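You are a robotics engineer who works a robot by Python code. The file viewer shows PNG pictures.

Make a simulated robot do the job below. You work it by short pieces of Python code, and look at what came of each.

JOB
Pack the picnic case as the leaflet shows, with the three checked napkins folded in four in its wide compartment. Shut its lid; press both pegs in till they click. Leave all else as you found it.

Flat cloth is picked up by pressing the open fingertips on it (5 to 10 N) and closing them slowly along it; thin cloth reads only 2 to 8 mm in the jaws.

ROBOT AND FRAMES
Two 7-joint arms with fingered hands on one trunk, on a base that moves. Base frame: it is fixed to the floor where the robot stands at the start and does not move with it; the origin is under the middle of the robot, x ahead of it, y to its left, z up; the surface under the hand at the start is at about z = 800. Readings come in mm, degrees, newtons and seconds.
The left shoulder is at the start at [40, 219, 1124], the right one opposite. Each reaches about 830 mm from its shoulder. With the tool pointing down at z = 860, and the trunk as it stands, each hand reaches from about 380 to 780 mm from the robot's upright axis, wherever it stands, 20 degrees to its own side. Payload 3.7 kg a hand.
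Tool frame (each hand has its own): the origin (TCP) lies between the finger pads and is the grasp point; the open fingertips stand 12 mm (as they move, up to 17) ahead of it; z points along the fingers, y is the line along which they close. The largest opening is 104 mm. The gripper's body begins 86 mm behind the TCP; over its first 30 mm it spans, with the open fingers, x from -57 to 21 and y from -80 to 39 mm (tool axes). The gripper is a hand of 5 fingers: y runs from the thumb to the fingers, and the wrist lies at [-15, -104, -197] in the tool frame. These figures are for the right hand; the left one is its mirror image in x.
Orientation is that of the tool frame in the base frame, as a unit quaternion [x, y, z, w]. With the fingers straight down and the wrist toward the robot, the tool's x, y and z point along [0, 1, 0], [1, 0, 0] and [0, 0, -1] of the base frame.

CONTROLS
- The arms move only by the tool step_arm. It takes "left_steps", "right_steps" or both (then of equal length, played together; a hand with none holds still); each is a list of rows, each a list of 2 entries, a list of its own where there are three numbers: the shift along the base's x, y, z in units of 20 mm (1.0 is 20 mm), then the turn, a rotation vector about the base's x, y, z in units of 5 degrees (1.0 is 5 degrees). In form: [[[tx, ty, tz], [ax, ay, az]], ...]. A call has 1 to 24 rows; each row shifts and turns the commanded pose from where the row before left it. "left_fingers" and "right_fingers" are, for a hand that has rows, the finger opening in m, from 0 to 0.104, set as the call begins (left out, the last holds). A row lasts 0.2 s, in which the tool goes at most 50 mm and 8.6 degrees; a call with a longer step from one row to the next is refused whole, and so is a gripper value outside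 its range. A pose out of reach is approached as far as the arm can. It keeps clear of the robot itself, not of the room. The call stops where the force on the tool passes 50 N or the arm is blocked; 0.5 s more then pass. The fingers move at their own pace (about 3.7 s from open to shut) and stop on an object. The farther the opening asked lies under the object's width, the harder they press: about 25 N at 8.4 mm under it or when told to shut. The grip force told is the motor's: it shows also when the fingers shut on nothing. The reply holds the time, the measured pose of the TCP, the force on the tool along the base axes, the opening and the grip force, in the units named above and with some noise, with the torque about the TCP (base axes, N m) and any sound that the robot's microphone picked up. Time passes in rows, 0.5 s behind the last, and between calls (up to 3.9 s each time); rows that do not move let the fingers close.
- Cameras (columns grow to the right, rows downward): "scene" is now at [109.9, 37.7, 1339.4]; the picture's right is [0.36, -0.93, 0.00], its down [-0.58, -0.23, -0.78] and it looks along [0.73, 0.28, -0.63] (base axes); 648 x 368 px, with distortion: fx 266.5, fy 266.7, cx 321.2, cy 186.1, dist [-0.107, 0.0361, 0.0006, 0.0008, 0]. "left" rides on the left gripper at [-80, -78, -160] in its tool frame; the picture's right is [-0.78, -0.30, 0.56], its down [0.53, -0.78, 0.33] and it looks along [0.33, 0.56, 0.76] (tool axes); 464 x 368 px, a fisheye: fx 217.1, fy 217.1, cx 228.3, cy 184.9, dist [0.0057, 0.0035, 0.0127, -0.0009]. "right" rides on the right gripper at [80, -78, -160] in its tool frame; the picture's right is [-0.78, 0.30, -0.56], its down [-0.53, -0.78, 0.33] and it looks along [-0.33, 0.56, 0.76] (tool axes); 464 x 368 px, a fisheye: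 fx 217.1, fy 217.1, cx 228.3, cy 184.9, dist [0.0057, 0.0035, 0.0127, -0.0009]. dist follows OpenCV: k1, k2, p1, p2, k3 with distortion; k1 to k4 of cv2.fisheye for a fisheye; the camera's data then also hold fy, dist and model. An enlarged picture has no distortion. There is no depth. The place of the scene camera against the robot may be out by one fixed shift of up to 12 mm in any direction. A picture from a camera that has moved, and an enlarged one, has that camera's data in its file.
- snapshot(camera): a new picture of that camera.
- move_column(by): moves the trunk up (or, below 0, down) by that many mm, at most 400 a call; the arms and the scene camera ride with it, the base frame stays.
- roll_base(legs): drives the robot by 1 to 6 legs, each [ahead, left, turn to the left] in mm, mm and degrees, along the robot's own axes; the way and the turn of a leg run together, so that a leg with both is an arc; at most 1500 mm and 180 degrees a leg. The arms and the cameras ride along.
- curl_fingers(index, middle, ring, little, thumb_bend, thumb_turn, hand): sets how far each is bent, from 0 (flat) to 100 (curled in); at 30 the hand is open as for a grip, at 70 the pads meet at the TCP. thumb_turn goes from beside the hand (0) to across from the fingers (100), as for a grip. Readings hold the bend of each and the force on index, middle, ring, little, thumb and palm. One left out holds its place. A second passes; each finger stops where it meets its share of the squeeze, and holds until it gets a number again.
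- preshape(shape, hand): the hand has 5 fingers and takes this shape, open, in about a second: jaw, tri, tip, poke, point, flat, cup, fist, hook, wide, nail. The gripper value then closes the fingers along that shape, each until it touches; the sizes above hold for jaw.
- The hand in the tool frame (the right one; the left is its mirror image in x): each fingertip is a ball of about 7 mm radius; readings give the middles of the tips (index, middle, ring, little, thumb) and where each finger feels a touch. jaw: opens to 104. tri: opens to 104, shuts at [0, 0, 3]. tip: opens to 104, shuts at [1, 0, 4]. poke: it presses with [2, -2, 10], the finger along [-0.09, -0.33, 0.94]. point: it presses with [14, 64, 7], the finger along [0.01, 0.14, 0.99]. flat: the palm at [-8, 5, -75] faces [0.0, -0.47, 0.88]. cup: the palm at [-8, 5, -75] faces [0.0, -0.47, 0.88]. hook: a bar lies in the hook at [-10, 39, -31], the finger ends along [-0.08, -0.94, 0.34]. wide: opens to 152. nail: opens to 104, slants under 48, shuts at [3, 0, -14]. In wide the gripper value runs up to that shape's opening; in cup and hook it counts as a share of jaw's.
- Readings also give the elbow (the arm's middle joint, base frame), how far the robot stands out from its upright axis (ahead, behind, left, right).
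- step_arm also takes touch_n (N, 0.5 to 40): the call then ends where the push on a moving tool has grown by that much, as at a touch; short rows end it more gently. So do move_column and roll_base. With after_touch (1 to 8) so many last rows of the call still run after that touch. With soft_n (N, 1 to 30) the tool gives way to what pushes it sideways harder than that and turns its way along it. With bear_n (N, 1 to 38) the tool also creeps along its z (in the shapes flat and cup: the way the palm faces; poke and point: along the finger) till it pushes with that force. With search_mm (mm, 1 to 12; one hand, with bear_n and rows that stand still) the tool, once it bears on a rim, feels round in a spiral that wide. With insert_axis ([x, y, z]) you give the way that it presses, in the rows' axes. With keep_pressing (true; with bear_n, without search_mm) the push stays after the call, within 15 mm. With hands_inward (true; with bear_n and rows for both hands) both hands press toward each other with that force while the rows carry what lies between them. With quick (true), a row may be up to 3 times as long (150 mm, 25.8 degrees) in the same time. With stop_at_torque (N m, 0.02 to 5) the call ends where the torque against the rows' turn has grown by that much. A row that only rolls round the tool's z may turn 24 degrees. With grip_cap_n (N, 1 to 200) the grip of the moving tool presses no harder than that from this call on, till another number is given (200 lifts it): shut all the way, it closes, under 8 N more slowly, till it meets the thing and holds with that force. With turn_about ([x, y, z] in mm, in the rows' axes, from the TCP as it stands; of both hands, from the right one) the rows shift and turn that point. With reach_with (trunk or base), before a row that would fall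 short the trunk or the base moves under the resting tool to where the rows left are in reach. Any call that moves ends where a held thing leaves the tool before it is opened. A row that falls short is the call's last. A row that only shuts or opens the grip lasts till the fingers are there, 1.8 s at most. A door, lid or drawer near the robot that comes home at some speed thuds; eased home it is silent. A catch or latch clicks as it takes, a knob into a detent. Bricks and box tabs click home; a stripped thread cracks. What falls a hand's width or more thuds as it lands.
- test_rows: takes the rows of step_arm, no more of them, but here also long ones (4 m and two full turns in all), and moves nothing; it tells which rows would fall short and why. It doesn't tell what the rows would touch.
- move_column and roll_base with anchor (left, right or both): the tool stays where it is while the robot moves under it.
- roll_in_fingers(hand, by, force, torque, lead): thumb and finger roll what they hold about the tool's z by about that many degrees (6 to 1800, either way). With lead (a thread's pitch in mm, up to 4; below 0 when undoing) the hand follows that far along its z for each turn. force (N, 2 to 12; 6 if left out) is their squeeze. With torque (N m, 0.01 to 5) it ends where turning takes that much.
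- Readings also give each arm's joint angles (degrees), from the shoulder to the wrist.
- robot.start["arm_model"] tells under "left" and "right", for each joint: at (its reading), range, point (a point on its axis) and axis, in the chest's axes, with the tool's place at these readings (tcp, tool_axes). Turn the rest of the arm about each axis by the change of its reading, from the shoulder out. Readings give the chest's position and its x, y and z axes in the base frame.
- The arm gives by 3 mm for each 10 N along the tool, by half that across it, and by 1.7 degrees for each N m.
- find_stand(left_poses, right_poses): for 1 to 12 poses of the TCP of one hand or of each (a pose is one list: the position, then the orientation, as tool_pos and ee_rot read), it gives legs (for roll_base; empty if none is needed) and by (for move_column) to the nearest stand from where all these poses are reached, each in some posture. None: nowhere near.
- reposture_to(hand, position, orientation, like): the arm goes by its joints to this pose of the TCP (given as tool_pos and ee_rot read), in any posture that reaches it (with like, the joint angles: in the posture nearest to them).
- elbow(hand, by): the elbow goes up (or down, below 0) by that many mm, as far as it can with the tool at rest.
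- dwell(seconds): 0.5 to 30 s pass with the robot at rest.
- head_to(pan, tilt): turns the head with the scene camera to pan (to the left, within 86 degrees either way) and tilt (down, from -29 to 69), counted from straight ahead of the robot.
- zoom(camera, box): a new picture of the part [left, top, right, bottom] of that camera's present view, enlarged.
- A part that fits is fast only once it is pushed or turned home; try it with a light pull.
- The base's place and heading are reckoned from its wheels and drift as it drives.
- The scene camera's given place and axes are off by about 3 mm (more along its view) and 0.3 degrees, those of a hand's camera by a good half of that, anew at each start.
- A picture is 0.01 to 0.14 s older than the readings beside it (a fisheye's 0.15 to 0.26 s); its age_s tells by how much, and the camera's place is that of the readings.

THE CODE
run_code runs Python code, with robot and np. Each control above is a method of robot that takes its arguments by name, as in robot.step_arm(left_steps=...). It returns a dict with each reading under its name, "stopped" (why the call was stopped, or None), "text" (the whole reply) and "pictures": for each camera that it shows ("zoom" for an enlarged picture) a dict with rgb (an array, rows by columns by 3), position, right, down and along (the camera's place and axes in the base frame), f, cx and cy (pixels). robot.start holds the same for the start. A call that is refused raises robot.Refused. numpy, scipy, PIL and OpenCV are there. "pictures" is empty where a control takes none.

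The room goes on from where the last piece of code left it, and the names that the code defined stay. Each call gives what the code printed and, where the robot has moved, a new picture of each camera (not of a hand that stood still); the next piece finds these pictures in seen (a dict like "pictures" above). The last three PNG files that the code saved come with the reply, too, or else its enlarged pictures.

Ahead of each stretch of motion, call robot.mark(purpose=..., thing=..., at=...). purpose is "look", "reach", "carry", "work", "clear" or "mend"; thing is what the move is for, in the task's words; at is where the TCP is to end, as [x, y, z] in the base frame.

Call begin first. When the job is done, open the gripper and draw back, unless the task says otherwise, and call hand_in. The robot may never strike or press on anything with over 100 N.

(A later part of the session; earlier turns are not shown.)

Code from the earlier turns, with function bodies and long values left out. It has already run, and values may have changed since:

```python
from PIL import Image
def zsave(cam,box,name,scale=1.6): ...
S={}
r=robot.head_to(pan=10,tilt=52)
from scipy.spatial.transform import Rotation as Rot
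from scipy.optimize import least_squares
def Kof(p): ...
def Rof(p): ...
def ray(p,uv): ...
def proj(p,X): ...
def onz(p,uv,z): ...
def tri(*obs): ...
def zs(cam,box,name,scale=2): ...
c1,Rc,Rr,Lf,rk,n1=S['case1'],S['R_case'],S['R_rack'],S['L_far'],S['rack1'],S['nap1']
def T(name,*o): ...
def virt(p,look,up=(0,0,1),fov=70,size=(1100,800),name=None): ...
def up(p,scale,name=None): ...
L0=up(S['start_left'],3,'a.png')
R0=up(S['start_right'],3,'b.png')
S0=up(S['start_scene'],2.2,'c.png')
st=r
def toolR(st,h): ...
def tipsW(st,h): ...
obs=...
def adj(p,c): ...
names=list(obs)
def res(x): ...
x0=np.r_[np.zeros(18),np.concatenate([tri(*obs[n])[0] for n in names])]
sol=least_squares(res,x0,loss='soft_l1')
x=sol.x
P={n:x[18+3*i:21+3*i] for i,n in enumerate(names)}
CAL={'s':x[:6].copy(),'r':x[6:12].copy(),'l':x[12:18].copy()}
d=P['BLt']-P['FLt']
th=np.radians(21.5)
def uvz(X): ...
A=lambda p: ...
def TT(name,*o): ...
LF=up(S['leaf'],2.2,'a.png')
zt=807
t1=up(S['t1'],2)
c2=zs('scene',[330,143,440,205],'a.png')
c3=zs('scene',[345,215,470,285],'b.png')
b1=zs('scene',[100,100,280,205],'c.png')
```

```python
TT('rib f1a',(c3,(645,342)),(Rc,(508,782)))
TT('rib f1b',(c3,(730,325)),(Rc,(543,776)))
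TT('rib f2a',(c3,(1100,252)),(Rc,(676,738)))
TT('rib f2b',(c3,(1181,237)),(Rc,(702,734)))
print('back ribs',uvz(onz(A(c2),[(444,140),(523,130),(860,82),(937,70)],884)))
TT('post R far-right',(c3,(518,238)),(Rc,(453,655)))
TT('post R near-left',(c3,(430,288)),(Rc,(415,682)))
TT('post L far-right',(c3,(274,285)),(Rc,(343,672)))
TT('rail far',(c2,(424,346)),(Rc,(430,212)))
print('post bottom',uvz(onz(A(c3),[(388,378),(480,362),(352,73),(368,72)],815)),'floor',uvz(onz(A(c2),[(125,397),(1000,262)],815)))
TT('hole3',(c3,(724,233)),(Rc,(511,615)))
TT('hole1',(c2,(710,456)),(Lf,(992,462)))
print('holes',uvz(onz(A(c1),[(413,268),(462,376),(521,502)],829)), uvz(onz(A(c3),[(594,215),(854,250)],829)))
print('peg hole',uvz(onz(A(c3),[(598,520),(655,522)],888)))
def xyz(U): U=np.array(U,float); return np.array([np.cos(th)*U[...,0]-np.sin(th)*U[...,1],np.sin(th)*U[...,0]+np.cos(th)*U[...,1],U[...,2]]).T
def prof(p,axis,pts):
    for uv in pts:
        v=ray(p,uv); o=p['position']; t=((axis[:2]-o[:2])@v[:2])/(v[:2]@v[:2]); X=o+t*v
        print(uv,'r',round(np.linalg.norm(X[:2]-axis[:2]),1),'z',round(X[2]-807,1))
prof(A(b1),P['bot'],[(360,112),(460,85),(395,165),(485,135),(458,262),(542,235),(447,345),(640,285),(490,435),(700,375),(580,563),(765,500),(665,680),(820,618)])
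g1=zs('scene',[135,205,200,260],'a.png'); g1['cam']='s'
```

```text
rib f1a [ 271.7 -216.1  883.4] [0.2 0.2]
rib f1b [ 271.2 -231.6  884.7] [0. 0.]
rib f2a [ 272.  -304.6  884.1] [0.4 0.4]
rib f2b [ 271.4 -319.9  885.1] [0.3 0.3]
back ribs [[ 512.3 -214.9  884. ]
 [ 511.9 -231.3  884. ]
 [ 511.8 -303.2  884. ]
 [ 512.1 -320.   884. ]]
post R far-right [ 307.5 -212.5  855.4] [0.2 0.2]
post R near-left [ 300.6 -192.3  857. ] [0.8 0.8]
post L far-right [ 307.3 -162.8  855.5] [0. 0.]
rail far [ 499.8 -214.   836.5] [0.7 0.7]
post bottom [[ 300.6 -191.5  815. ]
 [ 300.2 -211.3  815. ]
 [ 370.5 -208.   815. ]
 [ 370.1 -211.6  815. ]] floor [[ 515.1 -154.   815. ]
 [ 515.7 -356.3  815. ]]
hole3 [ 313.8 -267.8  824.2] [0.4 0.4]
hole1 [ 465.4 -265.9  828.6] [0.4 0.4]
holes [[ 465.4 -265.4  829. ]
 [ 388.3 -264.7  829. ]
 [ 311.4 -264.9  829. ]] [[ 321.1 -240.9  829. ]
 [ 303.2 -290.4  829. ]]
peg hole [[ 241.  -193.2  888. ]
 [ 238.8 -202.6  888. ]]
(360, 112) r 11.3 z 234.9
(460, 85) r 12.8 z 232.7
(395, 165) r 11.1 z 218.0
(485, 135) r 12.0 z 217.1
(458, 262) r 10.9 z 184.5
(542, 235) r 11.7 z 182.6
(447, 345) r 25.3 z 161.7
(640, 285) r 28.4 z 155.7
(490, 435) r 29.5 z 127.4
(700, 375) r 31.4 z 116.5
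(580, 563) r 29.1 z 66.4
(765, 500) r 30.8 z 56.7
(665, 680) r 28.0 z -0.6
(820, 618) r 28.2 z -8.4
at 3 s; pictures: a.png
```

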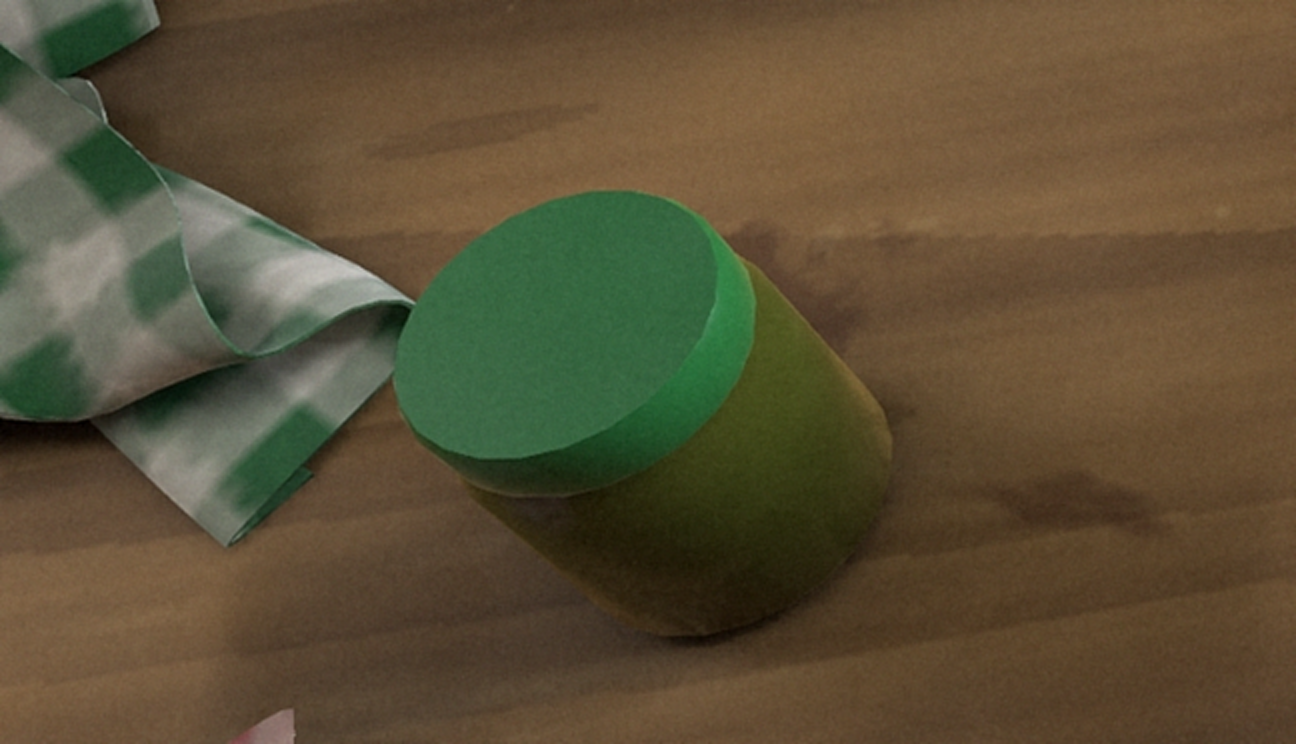

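```python
from scipy.spatial.transform import Slerp
from scipy.interpolate import CubicSpline, PchipInterpolator
G=dict(st=st,org=np.zeros(3))
def Rz(a): return Rot.from_euler('z',a,degrees=True).as_matrix()
def Rx(a): return Rot.from_euler('x',a,degrees=True).as_matrix()
def Ry(a): return Rot.from_euler('y',a,degrees=True).as_matrix()
G['RT']=Rz(21.5)
def xyz(U): return np.array(U,float)@G['RT'].T+G['org']
def uvz(X): return (np.array(X,float)-G['org'])@G['RT']
DOWN=np.array([[0,1,0],[1,0,0],[0,0,-1.]]).T
def ori(yaw=0,pitch=0,roll=0):
    # table axes: yaw = heading of tool y; pitch>0 fingers lean toward tool y; roll about the heading
    return Rz(yaw)@Rx(roll)@Ry(-pitch)@DOWN
def meas(h): s=G['st']; return uvz(s[h+'_tool_pos']),G['RT'].T@toolR(s,h)
CMD={}
def sync(h): s=G['st']; CMD[h]=(np.array(s[h+'_tool_pos'],float),toolR(s,h))
def cmd(h): return uvz(CMD[h][0]),G['RT'].T@CMD[h][1]
sync('left');sync('right')
def plan(h,wps,v=45,w=8,n=None,ease=True,lin=False):
    p0,R0_=cmd(h); Ps=[p0];Rs=[R0_]
    for wp in wps:
        if isinstance(wp,tuple) and len(wp)==2: p,R=wp
        else: p,R=wp,None
        Ps.append(np.array(p,float)); Rs.append(Rs[-1] if R is None else R)
    Ps=np.array(Ps); Q=Rot.from_matrix(np.array(Rs))
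    d=np.maximum(np.maximum(np.linalg.norm(np.diff(Ps,axis=0),axis=1)/v,np.degrees((Q[1:]*Q[:-1].inv()).magnitude())/w),1e-3)
    t=np.r_[0,np.cumsum(d)]
    f=(lambda x:np.stack([np.interp(x,t,Ps[:,i]) for i in range(3)],1)) if (lin or len(Ps)==2) else PchipInterpolator(t,Ps)
    sl=Slerp(t,Q)
    tt=np.linspace(0,t[-1],400); pp=f(tt); qq=sl(tt)
    ds=np.maximum(np.linalg.norm(np.diff(pp,axis=0),axis=1)/v,np.degrees((qq[1:]*qq[:-1].inv()).magnitude())/w); ss=np.r_[0,np.cumsum(ds+1e-9)]
    N=max(1,int(np.ceil(ss[-1]+(1.2 if ease and ss[-1]>1.5 else 0)-1e-3)))
    if n: N=max(N,n)
    wt=np.ones(N)
    if ease and N>=3: wt[0]=.45; wt[-1]=.35
    if ease and N>=6 and (N-1.2)-.5>=ss[-1]: wt[1]=.8; wt[-2]=.7
    s_=np.cumsum(wt)/wt.sum()*ss[-1]; ti=np.clip(np.interp(s_,ss,tt),0,t[-1])
    return list(zip(f(ti),sl(ti).as_matrix()))
def rows_of(h,poses,start=None):
    p,R=start or CMD[h]; rows=[]
    for q,Q in poses:
        q=xyz(q);Q=G['RT']@Q
        rows.append([((q-p)/20).tolist(),(Rot.from_matrix(Q@R.T).as_rotvec(degrees=True)/5).tolist()]); p,R=q,Q
    return rows
def ypr(R):
    e=Rot.from_matrix(R@DOWN.T).as_euler('ZXY',degrees=True); return np.array([e[0],-e[2],e[1]])
def show(hs=('left','right'),r=None):
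    s=G['st']
    for h in hs:
        p,R=meas(h); F=np.array(s[h+'_force'])@G['RT']
        print(h[0].upper(),p,'ypr',ypr(R),'d',p-cmd(h)[0],'F',F,'Tq',np.round(np.array(s[h+'_wrist_torque'])@G['RT'],2).tolist(),'op',s[h+'_opening'],'grip',s[h+'_finger_force'],s[h+'_finger forces'],'elb',uvz(s[h+'_elbow']).round(0),'q',np.round(s[h+'_joint angles']).astype(int).tolist())
KNOWN=('time','left_','right_','trunk travel','robot x','stands out','chest','head pan')
def upd(r):
    G['st']={**G['st'],**{k:v for k,v in r.items() if k!='pictures'}}; G['last']=r
    ex=[l for l in r['text'].split('\n') if l and not l.startswith(KNOWN)]
    if ex or r['stopped']: print('>>',r['stopped'],'|',' | '.join(ex))
    return r
def play(L=None,R=None,lf=None,rf=None,quiet=False,hold=0,**kw):
    P_={h:list(p) for h,p in (('left',L),('right',R)) if p}
    N=max(len(p) for p in P_.values())+hold
    for h in P_: P_[h]+= [P_[h][-1]]*(N-len(P_[h]))
    nch=int(np.ceil(N/24)); cuts=np.linspace(0,N,nch+1).round().astype(int)
    for a,b in zip(cuts[:-1],cuts[1:]):
        args=dict(kw)
        for h in P_:
            args[h+'_steps']=rows_of(h,P_[h][a:b]); f=lf if h=='left' else rf
            if f is not None and a==0: args[h+'_fingers']=f/1000
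        r=upd(robot.step_arm(**args))
        for h in P_: CMD[h]=(xyz(P_[h][b-1][0]),G['RT']@P_[h][b-1][1])
        if r['stopped'] or any(k in kw for k in('bear_n','soft_n')):
            for h in P_: sync(h)
        if r['stopped']: break
    if not quiet: show(list(P_))
    return r
def go(h,wps,f=None,v=45,w=8,n=None,ease=True,lin=False,**kw):
    p=plan(h,wps,v,w,n,ease,lin)
    return play(L=p,lf=f,**kw) if h=='left' else play(R=p,rf=f,**kw)
def go2(lw,rw,lf=None,rf=None,v=45,w=8,n=None,ease=True,lin=False,**kw):
    N=max(len(plan('left',lw,v,w,n,ease,lin)),len(plan('right',rw,v,w,n,ease,lin)))
    return play(plan('left',lw,v,w,N,ease,lin),plan('right',rw,v,w,N,ease,lin),lf,rf,**kw)
def test(h,wps):
    ps=[];R=cmd(h)[1]
    for wp in wps:
        if isinstance(wp,tuple) and len(wp)==2: p,R=wp
        else: p=wp
        ps.append((np.array(p,float),R))
    r=robot.test_rows(**{h+'_steps':rows_of(h,ps)}); print(h,r['text']); return r
def mark(p,t,u): robot.mark(purpose=p,thing=t,at=[float(a) for a in np.round(xyz(u),0)])
show()
r=test('left',[((450,90,1080),ori(0)),((725,103,930),ori(0)),(725,103,872),(725,103,960),((560,0,1000),ori(-60)),((390,-223,980),ori(-90)),(390,-223,872),(390,-312,980),(390,-312,872),((783,103,950),ori(0)),(783,103,872)])
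print(r.keys())
r=test('right',[((330,-480,1030),ori(20))])
```

```text
L [ 502.9  281.5 1013.1] ypr [-21.8  -0.3  -0.3] d [0. 0. 0.] F [-0.1 -0.1  0.1] Tq [0.01, -0.02, 0.0] op 103.7 grip 0.0 [0.0, 0.0, 0.1, 0.1, 0.1, 0.1] elb [ 165.  492. 1208.] q [47, 112, -40, 120, 96, -54, 18]
R [ 413.6 -101.9 1009. ] ypr [-21.3   0.2  -0.3] d [0. 0. 0.] F [0.1 0.1 0. ] Tq [-0.01, 0.01, -0.01] op 103.7 grip 0.0 [0.0, 0.0, 0.0, 0.1, 0.0, 0.0] elb [ 228. -361. 1211.] q [106, 10, -89, 109, -111, 94, -82]
left left hand would fall short: row 6, 7, 8, 9, 10, 11 (row 6: the arm would meet the other arm; short by 38.0 mm and 4.0 degrees; another posture of the arm reaches the last pose; with reach_with the robot looks for a place from which the rows are in reach)
left fingertips at the last pose, as now bent (base frame): [[746.0, 397.0, 870.0], [741.0, 414.0, 869.0], [736.0, 430.0, 873.0], [727.0, 443.0, 892.0], [635.0, 360.0, 871.0]]
dict_keys(['stopped', 'text', 'left hand would fall short', 'left fingertips at the last pose, as now bent (base frame)', 'pictures'])
right right hand would fall short: row 1 (row 1: joint 7 at its end (1 is at the shoulder); short by 59.0 mm and 7.0 degrees; another posture of the arm reaches the last pose; with reach_with the robot looks for a place from which the rows are in reach)
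right fingertips at the last pose, as now bent (base frame): [[521.0, -283.0, 1028.0], [533.0, -296.0, 1027.0], [545.0, -308.0, 1031.0], [553.0, -321.0, 1050.0], [438.0, -366.0, 1029.0]]
at 3 s; pictures: scene
```

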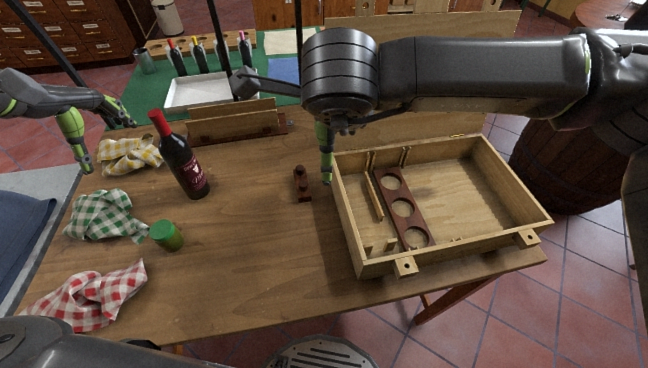

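```python
AM=robot.start['arm_model']
def fk(h,q,full=False):
    m=AM[h]; R=np.eye(3); t=np.zeros(3); pts=[]; axs=[]
    for i in range(7):
        a=np.array(m['axis'][i]); a=a/np.linalg.norm(a); p=np.array(m['point'][i])
        pts.append(R@p+t); axs.append(R@a)
        Ri=Rot.from_rotvec(a*np.radians(q[i]-m['at'][i])).as_matrix()
        t=R@(p-Ri@p)+t; R=R@Ri
    P_=R@np.array(m['tcp'])+t; RR=R@np.array(m['tool_axes']).T
    return (P_,RR,np.array(pts),np.array(axs)) if full else (P_,RR)
def chest(base=None):
    # chest pose in table axes; base=(u,v,heading,dz)
    s=G['st']
    if base is None: return uvz(s['chest position']),G['RT'].T@np.array(s['chest axes']).T
    return np.array([base[0],base[1],1123.6+(base[3] if len(base)>3 else 0)]),Rz(base[2])
def fkT(h,q,base=None):
    c,C=chest(base); P_,RR,pts,axs=fk(h,q,True); return C@P_+c,C@RR,pts@C.T+c
def ik(h,p,R,q0,base=None,it=40,reg=0):
    c,C=chest(base); p=C.T@(np.array(p,float)-c); R=C.T@R; q=np.array(q0,float); rg=np.array(AM[h]['range'])
    for _ in range(it):
        P_,RR,pts,axs=fk(h,q,True)
        e=np.r_[p-P_,200*Rot.from_matrix(R@RR.T).as_rotvec()]
        if np.linalg.norm(e)<.2: break
        J=np.r_[np.cross(axs,P_-pts).T,200*axs.T]
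        free=np.ones(7)
        for k in range(2):
            Jf=J*free; dq=np.degrees(Jf.T@np.linalg.solve(Jf@Jf.T+100*np.eye(6),e))
            bad=((q+dq<rg[:,0])|(q+dq>rg[:,1]))&(free>0)
            if not bad.any(): break
            free[bad]=0.05
        dq*=min(1,25/max(np.abs(dq).max(),1e-9)); q=np.clip(q+dq,rg[:,0],rg[:,1])
    return q,np.linalg.norm(e)
def margin(h,q): rg=np.array(AM[h]['range']); return np.minimum(q-rg[:,0],rg[:,1]-q).min()
def allik(h,p,R,base=None,n=40,top=6,pr=True):
    rg=np.array(AM[h]['range']); rs=np.random.RandomState(0); out=[]
    for i in range(n):
        q,e=ik(h,p,R,rg[:,0]+(rg[:,1]-rg[:,0])*(.15+.7*rs.rand(7)),base)
        if e<1 and all(np.abs(q-o).max()>15 for o in out): out.append(q)
    out.sort(key=lambda q:-margin(h,q))
    if pr:
        for q in out[:top]: pts=fkT(h,q,base)[2]; print('  ',q.round().astype(int).tolist(),'m',round(margin(h,q)),'elb',pts[3].round(),'wr',pts[5].round())
    return out
for h in('left','right'): print(fkT(h,G['st'][h+'_joint angles'])[0],meas(h)[0])
print('R park'); allik('right',(330,-480,1030),ori(20));
print('R park2'); allik('right',(330,-480,1030),ori(70));
print('L pick'); allik('left',(725,103,872),ori(0));
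print('L place'); allik('left',(390,-312,872),ori(-90));
print('L bottle'); allik('left',(390,-177,860),ori(-90));
```

```text
[ 501.5  279.1 1015.1] [ 502.9  281.5 1013.1]
[ 412.1 -103.6 1010.5] [ 413.6 -101.9 1009. ]
R park
   [-31, 118, 31, 98, 129, -50, -27] m 29 elb [ -55. -511. 1250.] wr [ 237. -530. 1227.]
   [60, 61, -28, 98, 88, -90, -13] m 25 elb [  -3. -527. 1059.] wr [ 237. -530. 1227.]
   [-26, 122, 22, 98, -43, 46, 148] m 24 elb [ -51. -499. 1274.] wr [ 237. -530. 1227.]
   [-47, 111, 55, 98, 117, -58, -20] m 19 elb [ -56. -526. 1203.] wr [ 237. -530. 1227.]
   [-22, 130, 11, 98, -28, 40, 138] m 17 elb [ -40. -477. 1310.] wr [ 237. -530. 1227.]
   [128, -15, 118, 98, 89, 86, 64] m 8 elb [ 215. -248. 1307.] wr [ 237. -530. 1227.]
R park2
   [109, 58, -101, 72, -46, 90, 105] m 25 elb [  25. -524. 1181.] wr [ 308. -583. 1227.]
   [116, 57, -112, 72, 139, -87, -78] m 25 elb [  23. -520. 1199.] wr [ 308. -583. 1227.]
   [-46, 132, 34, 72, -20, 79, 89] m 15 elb [  31. -495. 1263.] wr [ 308. -583. 1227.]
   [85, 56, -61, 72, 116, -101, -67] m 14 elb [  42. -525. 1118.] wr [ 308. -583. 1227.]
   [128, 52, -135, 72, -28, 82, 94] m 12 elb [  25. -507. 1240.] wr [ 308. -583. 1227.]
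   [-40, 142, 14, 72, -2, 77, 77] m 5 elb [  51. -464. 1303.] wr [ 308. -583. 1227.]
L pick
   [77, 48, -78, 74, 52, -65, 53] m 50 elb [ 405.  317. 1076.] wr [ 621.  118. 1069.]
   [82, 49, -87, 74, -124, 62, -124] m 40 elb [ 407.  318. 1093.] wr [ 620.  118. 1069.]
   [55, 38, -36, 74, 31, -79, 37] m 36 elb [390. 281. 988.] wr [ 620.  118. 1069.]
   [65, 45, -57, 74, -137, 72, -134] m 27 elb [ 399.  307. 1033.] wr [ 621.  118. 1069.]
   [51, 0, 24, 74, -18, -84, -4] m 23 elb [359. 102. 937.] wr [ 621.  118. 1069.]
   [53, 36, -31, 74, -152, 80, -145] m 12 elb [388. 273. 979.] wr [ 620.  118. 1069.]
L place
   [76, 5, -81, 80, 71, -58, 5] m 28 elb [ 408.   85. 1049.] wr [ 405. -208. 1069.]
   [90, 5, -101, 80, 87, -43, 9] m 28 elb [ 416.   81. 1122.] wr [ 405. -208. 1069.]
   [61, 0, -60, 80, 55, -74, -3] m 23 elb [373.  69. 978.] wr [ 405. -208. 1069.]
   [49, -10, -41, 80, 39, -86, -15] m 13 elb [319.  37. 932.] wr [ 405. -208. 1069.]
   [115, -9, -138, 80, 151, -15, -23] m 9 elb [ 361.   24. 1244.] wr [ 405. -208. 1069.]
   [116, -10, -139, 80, -26, 14, 155] m 8 elb [ 360.   23. 1245.] wr [ 405. -208. 1069.]
L bottle
   [70, 29, -78, 107, 69, -60, 8] m 37 elb [ 419.  219. 1029.] wr [ 405.  -73. 1057.]
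   [86, 30, -98, 107, 76, -45, 13] m 37 elb [ 433.  216. 1103.] wr [ 405.  -73. 1057.]
   [43, 16, -45, 107, 53, -86, -7] m 29 elb [352. 175. 910.] wr [ 405.  -73. 1057.]
   [122, 8, -145, 107, -49, 2, 169] m 2 elb [ 386.  119. 1279.] wr [ 405.  -73. 1057.]
   [123, 7, -146, 107, 160, -1, -40] m 1 elb [ 383.  115. 1282.] wr [ 405.  -73. 1057.]
   [73, 30, -82, 107, -110, 57, -171] m 1 elb [ 423.  220. 1043.] wr [ 405.  -73. 1057.]
at 3 s; pictures: none, as the robot has not moved
```

```python
qR=np.array(G['st']['right_joint angles'])
park=(np.array([150,-520,1060.]),ori(-15))
sols=allik('right',*park,n=60,top=10)
def jpath(h,q0,q1,n=10):
    for s in np.linspace(0,1,n+1):
        P_,RR,pts=fkT(h,q0+(q1-q0)*s); print('   ',P_.round(),'z',RR[:,2].round(1),'elb',pts[3].round(),'wr',pts[5].round())
qt,e=ik('right',*park,[40,70,-30,110,80,-80,20]); print(qt,e)
jpath('right',qR,qt)
```

```text
[-43, 77, 80, 122, 92, -90, 14] m 22 elb [-190. -497. 1082.] wr [  45. -507. 1257.]
   [69, 110, -47, 122, 102, -70, 11] m 22 elb [-233. -469. 1171.] wr [  45. -507. 1257.]
   [132, 103, -96, 122, 92, -89, 14] m 22 elb [-193. -496. 1087.] wr [  45. -507. 1257.]
   [42, 125, -35, 122, 116, -50, 3] m 22 elb [-237. -427. 1265.] wr [  45. -507. 1257.]
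   [-26, 75, 67, 122, 90, -95, 14] m 20 elb [-177. -501. 1065.] wr [  45. -507. 1257.]
   [149, -8, 109, 122, 78, 69, 67] m 15 elb [ 124. -259. 1392.] wr [  45. -507. 1257.]
   [-8, 72, 53, 122, 87, -101, 14] m 14 elb [-154. -505. 1042.] wr [  45. -507. 1257.]
   [133, -11, 97, 122, 86, 86, 64] m 12 elb [ 188. -264. 1338.] wr [  45. -507. 1257.]
   [119, -11, 85, 122, -87, -101, -116] m 12 elb [ 228. -279. 1279.] wr [  45. -507. 1257.]
   [-10, 73, 54, 122, -93, 100, -166] m 6 elb [-157. -504. 1045.] wr [  45. -508. 1257.]
[ 45.8 122.3 -35.5 122.3 113.  -53.4   5.6] 0.05971327510885526
    [ 412. -104. 1011.] z [ 0. -0. -1.] elb [ 228. -361. 1211.] wr [ 308.  -79. 1207.]
    [ 363.  -75. 1006.] z [-0.3  0.5 -0.8] elb [ 200. -416. 1178.] wr [ 322. -151. 1212.]
    [ 337.  -57. 1061.] z [-0.3  0.9 -0.3] elb [ 160. -462. 1147.] wr [ 324. -226. 1207.]
    [ 349.  -85. 1146.] z [0.  1.  0.2] elb [ 109. -498. 1121.] wr [ 311. -299. 1197.]
    [ 384. -169. 1217.] z [0.4 0.7 0.6] elb [  50. -522. 1103.] wr [ 285. -366. 1185.]
    [ 414. -291. 1246.] z [0.8 0.2 0.6] elb [ -13. -534. 1097.] wr [ 247. -424. 1177.]
    [ 413. -420. 1227.] z [ 0.9 -0.3  0.3] elb [ -76. -534. 1104.] wr [ 201. -469. 1175.]
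    [ 375. -521. 1175.] z [ 0.8 -0.5 -0.1] elb [-134. -523. 1125.] wr [ 153. -500. 1182.]
    [ 308. -572. 1117.] z [ 0.6 -0.6 -0.6] elb [-183. -502. 1157.] wr [ 107. -516. 1200.]
    [ 227. -569. 1074.] z [ 0.3 -0.3 -0.9] elb [-219. -473. 1199.] wr [  70. -518. 1226.]
    [ 150. -520. 1060.] z [ 0.  0. -1.] elb [-239. -436. 1247.] wr [  45. -507. 1257.]
at 3 s; pictures: none, as the robot has not moved
```

```python
def repost(h,p,R,like=None):
    a=dict(hand=h,position=xyz(p).tolist(),orientation=Rot.from_matrix(G['RT']@R).as_quat().tolist())
    if like is not None: a['like']=[float(x) for x in like]
    r=upd(robot.reposture_to(**a)); CMD[h]=(xyz(p),G['RT']@R); show([h]); return r
park=(np.array([215,-560,1030.]),ori(-15,25))
qt,e=ik('right',*park,[55,55,-45,105,80,-60,10]); print(qt,e)
jpath('right',qR,qt,8)
pp=np.array([fkT('right',qR+(qt-qR)*s)[0] for s in np.linspace(0,1,30)])
if pp[:,0].max()<500 and pp[:,2].min()>970:
    mark('clear','picnic case',park[0])
    repost('right',*park,like=qt)
```

```text
[  3.4  47.5  45.6 123.8  67.5 -85.9  -2.9] 0.0030374514589518943
    [ 412. -104. 1011.] z [ 0. -0. -1.] elb [ 228. -361. 1211.] wr [ 308.  -79. 1207.]
    [ 341.   22. 1062.] z [-0.3  0.7 -0.6] elb [ 225. -389. 1147.] wr [ 308. -120. 1231.]
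    [ 310.   37. 1221.] z [-0.4  0.9  0.2] elb [ 206. -412. 1083.] wr [ 308. -186. 1241.]
    [ 337.  -88. 1364.] z [-0.1  0.5  0.9] elb [ 173. -429. 1025.] wr [ 301. -266. 1233.]
    [ 381. -289. 1399.] z [ 0.3 -0.2  0.9] elb [ 128. -442.  976.] wr [ 277. -348. 1210.]
    [ 397. -472. 1326.] z [ 0.6 -0.7  0.5] elb [  72. -450.  939.] wr [ 234. -421. 1182.]
    [ 369. -578. 1204.] z [ 0.7 -0.7 -0.2] elb [  11. -454.  917.] wr [ 174. -477. 1161.]
    [ 304. -599. 1096.] z [ 0.6 -0.5 -0.6] elb [ -50. -455.  912.] wr [ 105. -513. 1153.]
    [ 215. -560. 1030.] z [ 0.4 -0.1 -0.9] elb [-108. -455.  922.] wr [  39. -528. 1165.]
R [ 214.8 -559.5 1029.7] ypr [-14.7  25.3  -0.1] d [-0.2  0.5 -0.3] F [-0.5 -0.2  0.2] Tq [0.01, -0.03, 0.03] op 103.9 grip 0.1 [0.1, 0.1, 0.0, 0.1, 0.0, 0.0] elb [-198. -468. 1002.] q [-28, 62, 57, 124, 77, -62, 5]
at 10 s; pictures: scene, right
```

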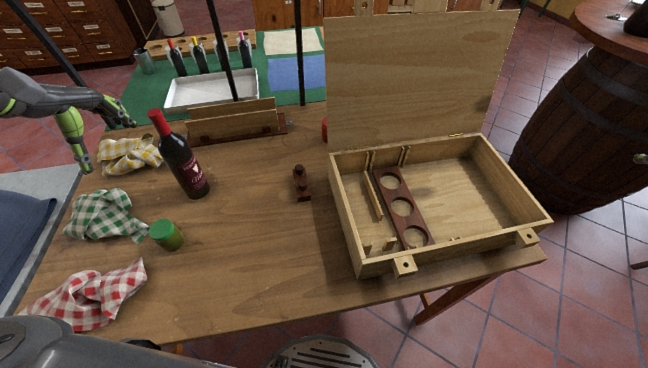

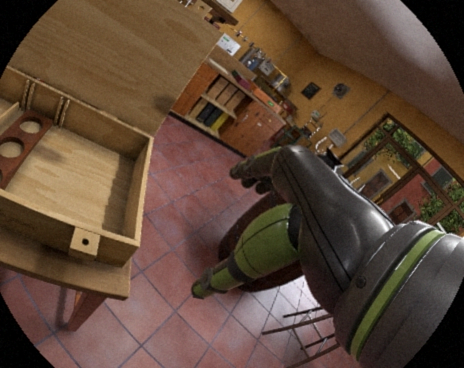

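```python
def segd(a,b,c,d):
    s=np.linspace(0,1,40)[:,None]; return np.linalg.norm((a+(b-a)*s)[:,None]-(c+(d-c)*s)[None],axis=2).min()
def armclr(h,a,b):
    pts=fkT(h,G['st'][h+'_joint angles'])[2]; a=np.array(a,float);b=np.array(b,float)
    return round(segd(pts[3],pts[5],a,b)),round(segd(pts[5],meas(h)[0],a,b))
Rd=ori(0,0,10); print(Rd@[15,-104,-197])
wp=[((510,275,1072),ori(-18)),((640,160,1075),ori(-5,0,6)),((722,105,1000),Rd),((724,103,930),Rd)]
r=test('left',wp)
mark('reach','first divider',(724,103,865))
go('left',wp,f=40)
print(armclr('left',(546,200,807),(546,200,1040)))
```

```text
[-104.   -19.4  196.6]
left every row is in reach
left fingertips at the last pose, as now bent (base frame): [[691.0, 376.0, 927.0], [686.0, 392.0, 929.0], [681.0, 408.0, 936.0], [674.0, 417.0, 958.0], [580.0, 339.0, 929.0]]
>> None | left joints allow a turn about the tool's z of: [80.0, -80.0]
L [722.5 102.1 931.3] ypr [-0.2  0.  10.2] d [-1.5 -0.9  1.3] F [-0.2 -0.2 -0.1] Tq [0.04, -0.05, 0.02] op 39.1 grip 0.0 [0.1, 0.0, 0.1, 0.1, 0.0, 0.1] elb [ 412.  273. 1038.] q [68, 38, -48, 74, 32, -88, 38]
(60, 155)
at 14 s; pictures: scene, left
```

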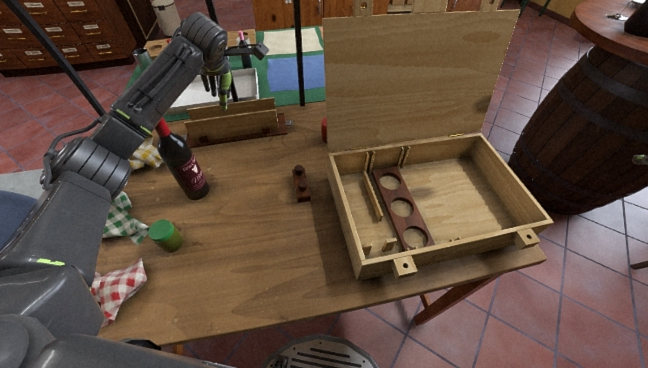

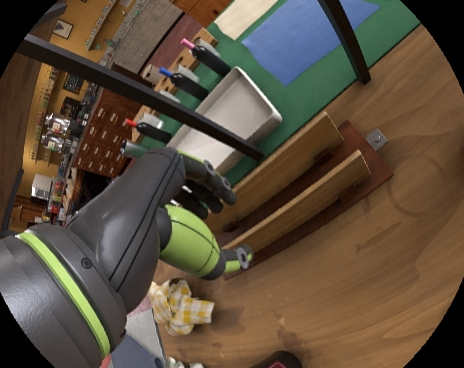

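```python
def elb(h,by):
    r=upd(robot.elbow(hand=h,by=by)); show([h]); return r
elb('left',170)
print(armclr('left',(546,200,807),(546,200,1040)))
a=zs('left',[190,100,400,290],'a.png',2.5); a['cam']='l'
b=zs('scene',[140,40,310,150],'b.png'); b['cam']='s'
```

```text
L [723.2 101.8 931.1] ypr [-0.   0.2 10.3] d [-0.8 -1.2  1.1] F [-0.1 -0.4  0.2] Tq [0.05, 0.0, 0.03] op 39.1 grip 0.0 [0.0, 0.1, 0.0, 0.0, 0.0, 0.1] elb [ 412.  279. 1203.] q [111, 40, -126, 74, 73, -59, 60]
(126, 155)
at 16 s; pictures: scene, a.png, b.png
```

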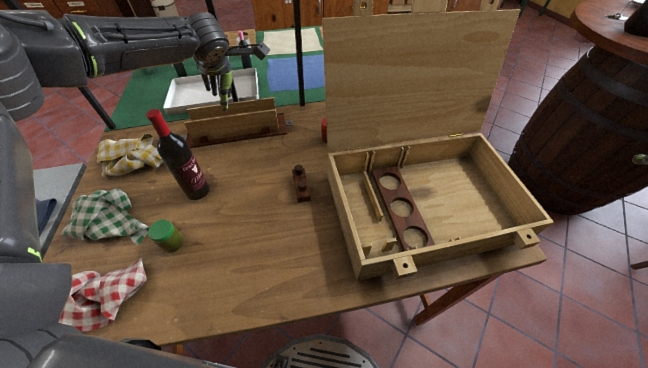

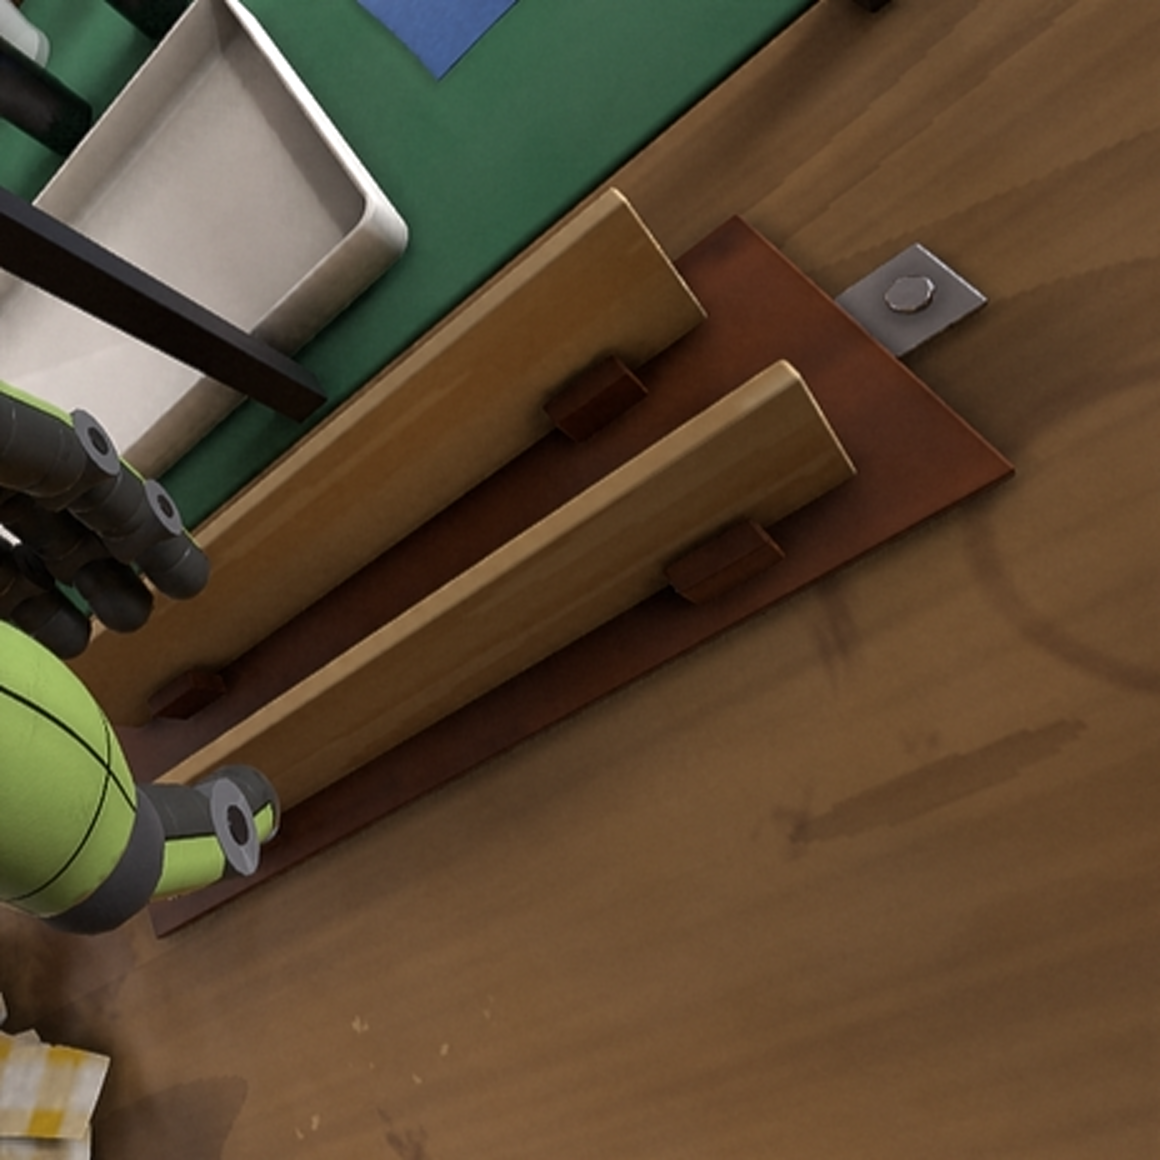

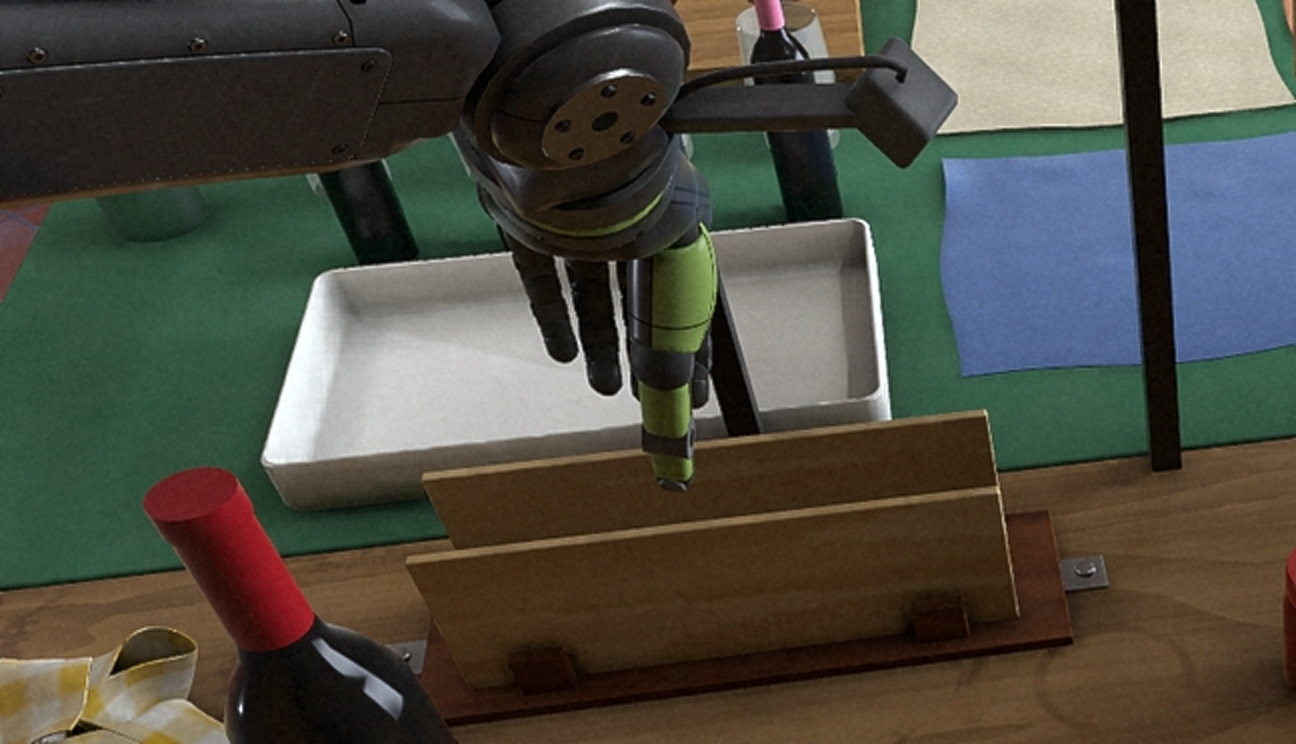

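```python
def TR(name,*o):
    X,e=tri(*[((A(p) if p.get('cam')=='s' else p),uv) for p,uv in o]); print(name,uvz(X),e); return uvz(X)
def OZ(p,uv,z): return uvz(onz(A(p) if p.get('cam')=='s' else p,uv,z))
TR('d1R',(a,(789,366)),(b,(997,489)))
TR('d2R',(a,(618,193)),(b,(986,412)))
TR('d1Rb',(a,(856,471)),(b,(1018,615)))
TR('screw',(a,(908,293)),(b,(1085,568)))
TR('rackFR',(a,(1014,470)),(b,(1073,638)))
for z in (878,881,884): print(z,OZ(a,[(789,366),(400,620),(200,762),(618,193),(220,527)],z).tolist())
print(proj(a,tipsW(G['st'],'left')),proj(A(b),tipsW(G['st'],'left')))
```

```text
d1R [726.5 -21.  882.9] [0.3 0.3]
d2R [781.4 -21.1 885.9] [0.2 0.2]
d1Rb [724.3 -21.2 814.3] [0.3 0.3]
screw [755.6 -56.  811.9] [0.2 0.2]
rackFR [708.1 -44.2 809.8] [0.3 0.3]
878 [[728.7077305046449, -21.741164402454235, 877.9999999999999], [730.4550358387432, 74.29356190158258, 877.9999999999999], [728.9231575367122, 147.48484945791745, 877.9999999999999], [787.1899386690778, -21.97913820556294, 877.9999999999999], [787.3547829089442, 111.73016885971039, 877.9999999999999]]
881 [[727.418660650743, -21.491267655871173, 880.9999999999999], [729.1391668232752, 73.07053339810376, 880.9999999999999], [727.6307835872265, 145.1392551943721, 880.9999999999999], [785.0039024322859, -21.72559155402423, 880.9999999999999], [785.1662183862646, 109.93295926791664, 880.9999999999999]]
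884 [[726.1295907968412, -21.241370909288083, 883.9999999999999], [727.8232978078075, 71.84750489462488, 883.9999999999999], [726.3384096377406, 142.7936609308268, 883.9999999999999], [782.8178661954938, -21.47204490248546, 883.9999999999999], [782.9776538635851, 108.13574967612301, 883.9999999999999]]
[[180.3 570.6]
 [123.7 605.2]
 [ 67.1 630.4]
 [-14.  637.5]
 [239.4 803.2]] [[695.4 401.3]
 [652.1 398.3]
 [612.4 387.9]
 [570.5 354.4]
 [678.7 475.5]]
at 16 s; pictures: none, as the robot has not moved
```

```python
go('left',[(727.5,104,895),(727.5,104,866)],f=26,v=25)
print(armclr('left',(546,200,807),(546,200,1040)))
def still(h,n=3,f=None,**kw):
    p=[cmd(h)]*n
    return play(L=p,lf=f,**kw) if h=='left' else play(R=p,rf=f,**kw)
if not G['last']['stopped'] and np.linalg.norm(G['st']['left_force'])<4:
    still('left',2,f=0)
    print(G['st']['left_fingertips'])
```

```text
>> None | left joints allow a turn about the tool's z of: [80.0, -70.0]
L [726.6 103.6 867.6] ypr [-0.2  0.3 10.2] d [-0.9 -0.4  1.6] F [ 0.1 -0.1  0.3] Tq [0.02, 0.02, 0.02] op 25.0 grip 0.0 [0.1, 0.1, 0.0, 0.0, 0.1, 0.1] elb [ 421.  275. 1165.] q [102, 40, -124, 72, 66, -55, 64]
(79, 142)
>> None | left joints allow a turn about the tool's z of: [80.0, -70.0]
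L [726.9 103.8 867.9] ypr [-0.3  0.2 10.3] d [-0.6 -0.2  1.9] F [0.6 0.9 1.1] Tq [0.06, -0.03, -0.1] op 0.0 grip 25.2 [14.2, 5.7, 4.9, 0.0, 24.1, 0.0] elb [ 421.  275. 1166.] q [102, 40, -124, 72, 66, -55, 64]
[[-6.1, 6.0, 4.2], [11.7, 5.4, 3.9], [27.3, 6.4, 1.3], [43.3, 2.3, -12.1], [-1.8, -9.0, 3.0]]
at 20 s; pictures: scene, left
```

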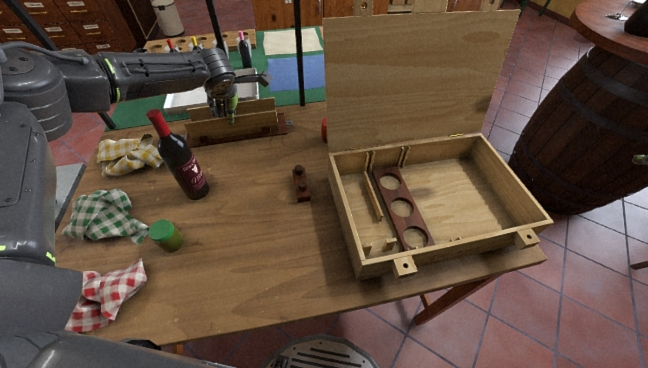

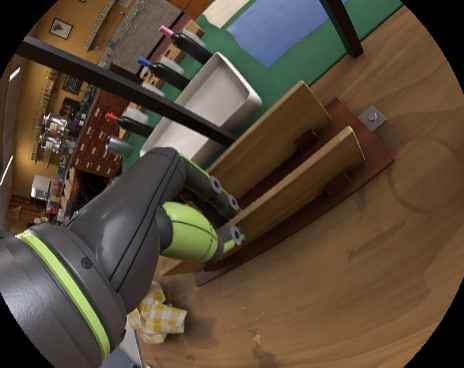

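```python
wp=[((727.5,104,905),Rd),((725,103,965),Rd),((625,35,980),ori(-35,0,10)),((460,-25,975),ori(-80,0,10)),((385,-130,970),ori(-90,0,10)),((387,-290,965),ori(-90,0,10)),((390,-311,948),ori(-90,0,10))]
r=test('left',wp)
mark('carry','first divider',(390,-311,868))
go('left',wp[:1],v=20,ease=False)
if not G['last']['stopped']: go('left',wp[1:])
a=zs('left',[130,60,430,368],'a.png',2.5); a['cam']='l'
b=zs('scene',[340,130,480,265],'b.png'); b['cam']='s'
```

```text
left every row is in reach
left fingertips at the last pose, as now bent (base frame): [[474.0, -155.0, 944.0], [489.0, -149.0, 947.0], [504.0, -143.0, 953.0], [515.0, -136.0, 968.0], [472.0, -139.0, 946.0]]
>> None | left joints allow a turn about the tool's z of: [80.0, -70.0]
L [726.5 103.5 906.1] ypr [-0.   0.3 10.2] d [-1.  -0.5  1.1] F [-0.3  0.  -0.7] Tq [-0.0, -0.06, 0.0] op 0.0 grip 25.2 [16.6, 4.4, 3.1, 0.0, 24.1, 0.0] elb [ 416.  281. 1181.] q [105, 41, -122, 73, 69, -59, 61]
>> None | left joints allow a turn about the tool's z of: [80.0, -90.0]
L [ 389.  -311.9  949.2] ypr [-90.2   0.2  10.1] d [-1.  -0.9  1.2] F [-0.4 -0.2 -0.5] Tq [0.02, -0.07, 0.03] op 0.0 grip 25.2 [18.2, 4.4, 4.2, 0.0, 26.7, 0.0] elb [ 403.   80. 1211.] q [107, 4, -106, 88, 86, -42, 19]
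at 25 s; pictures: scene, left, a.png, b.png
```

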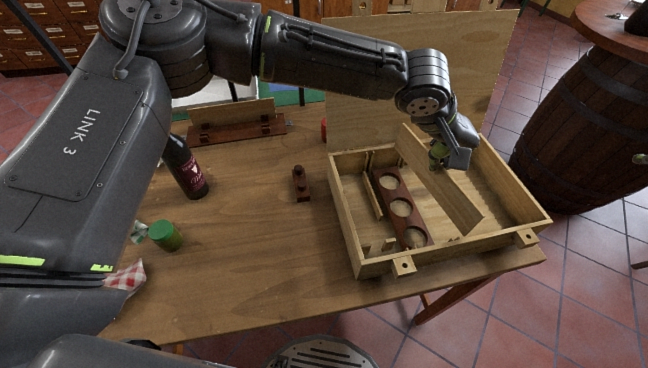

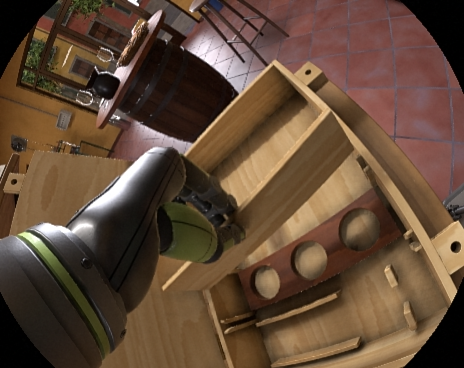

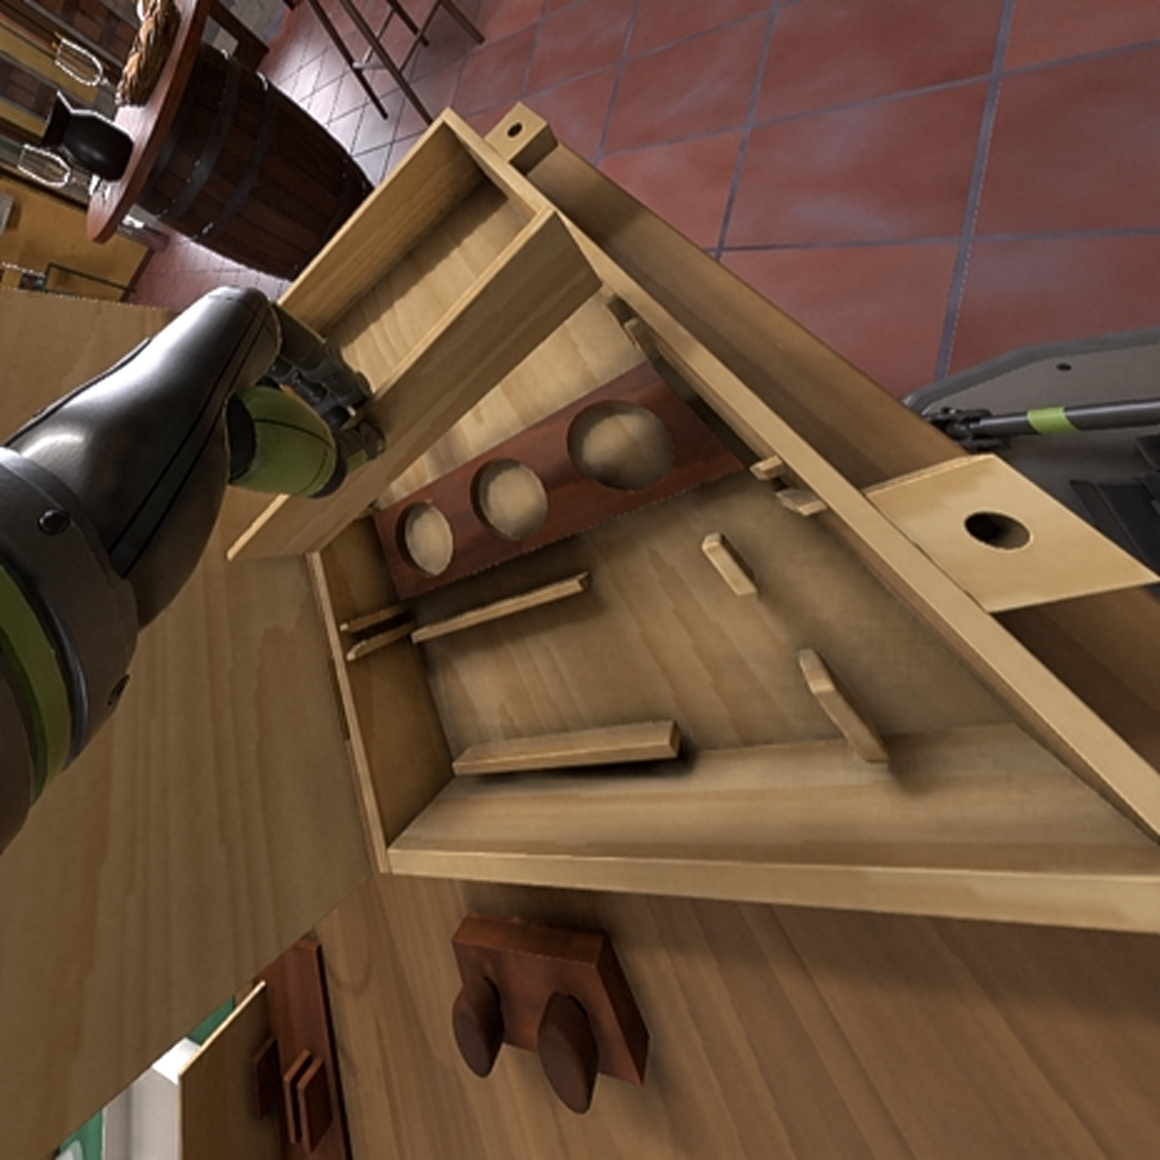

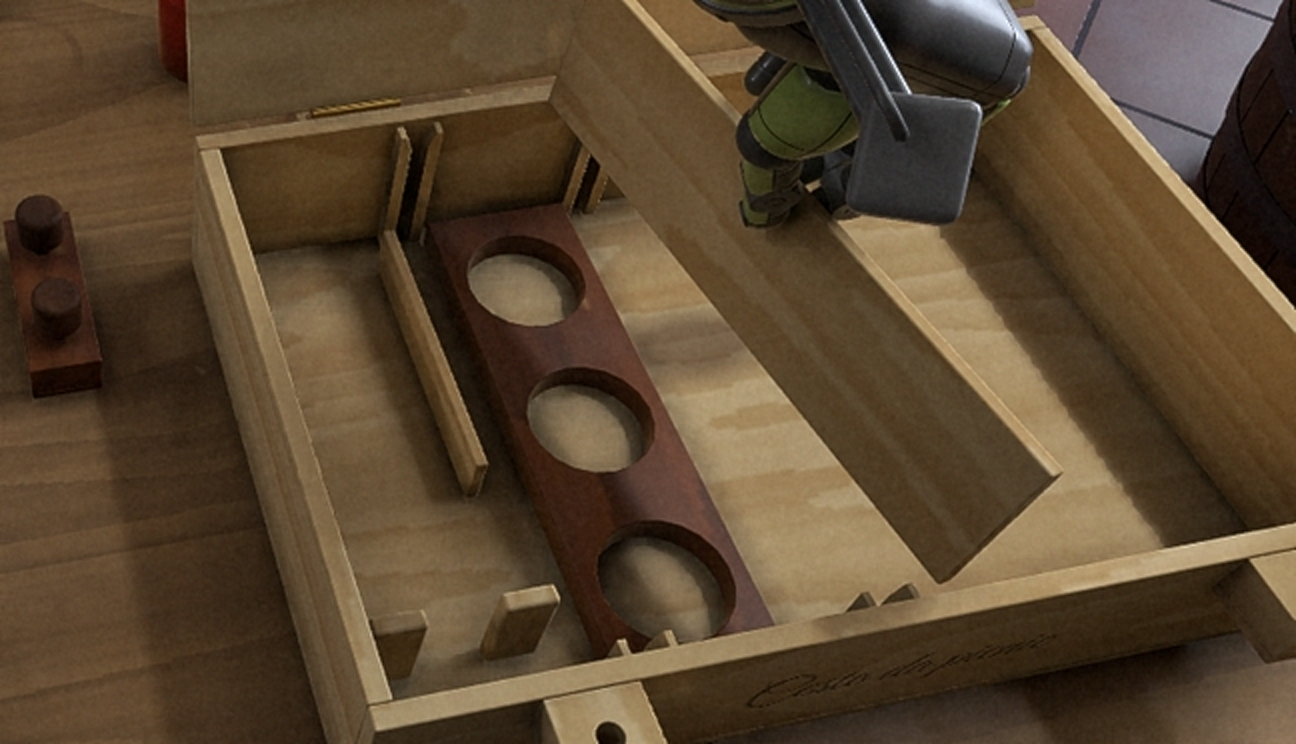

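```python
def mosaic(items,name,scale=None,cols=2,size=620):
    # items: (cam, box); returns pictures whose pixels are those of the mosaic
    ps=[];rows=int(np.ceil(len(items)/cols)); M=np.zeros((rows*size,cols*size,3),np.uint8)
    for i,(cam,c,half) in enumerate(items):
        z=robot.zoom(camera=cam,box=[int(round(x)) for x in (c[0]-half,c[1]-half,c[0]+half,c[1]+half)]); p=dict(z['pictures']['zoom'])
        h,w=p['rgb'].shape[:2]; 
        if w>h: o=(w-h)//2; p['rgb']=p['rgb'][:,o:o+h]; p['cx']-=o
        p=up(p,size/h+1e-6); ox,oy=(i%cols)*size,(i//cols)*size
        M[oy:oy+size,ox:ox+size]=p['rgb'][:size,:size]; p['cx']+=ox;p['cy']+=oy;p['cam']=cam[0]; ps.append(p)
    for p in ps: p['rgb']=M
    Image.fromarray(M).save(name); return ps
def snap(cam):
    p=dict(robot.snapshot(camera=cam)['pictures'][cam]); p['cam']=cam[0]; return p
def pix(cam,U):
    p=snap(cam); return proj(A(p) if cam=='scene' else p,xyz(U))
def views(spec,name='a.png',cols=2,size=620):
    cams={c:snap(c) for c in set(s[0] for s in spec)}; it=[]
    for c,U,half in spec:
        p=cams[c]; uv=proj(A(p) if c=='scene' else p,xyz(U)); H,W=p['rgb'].shape[:2]
        it.append((c,np.clip(uv,[half,half],[W-half,H-half]),half))
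    return mosaic(it,name,cols=cols,size=size)
m=views([('scene',(268,-312,915),30),('scene',(512,-312,920),30),('left',(268,-312,915),40),('left',(512,-312,915),40)])
m2=views([('right',(268,-312,915),45),('right',(512,-312,915),45)],'b.png')
```

```text
at 25 s; pictures: a.png, b.png
```

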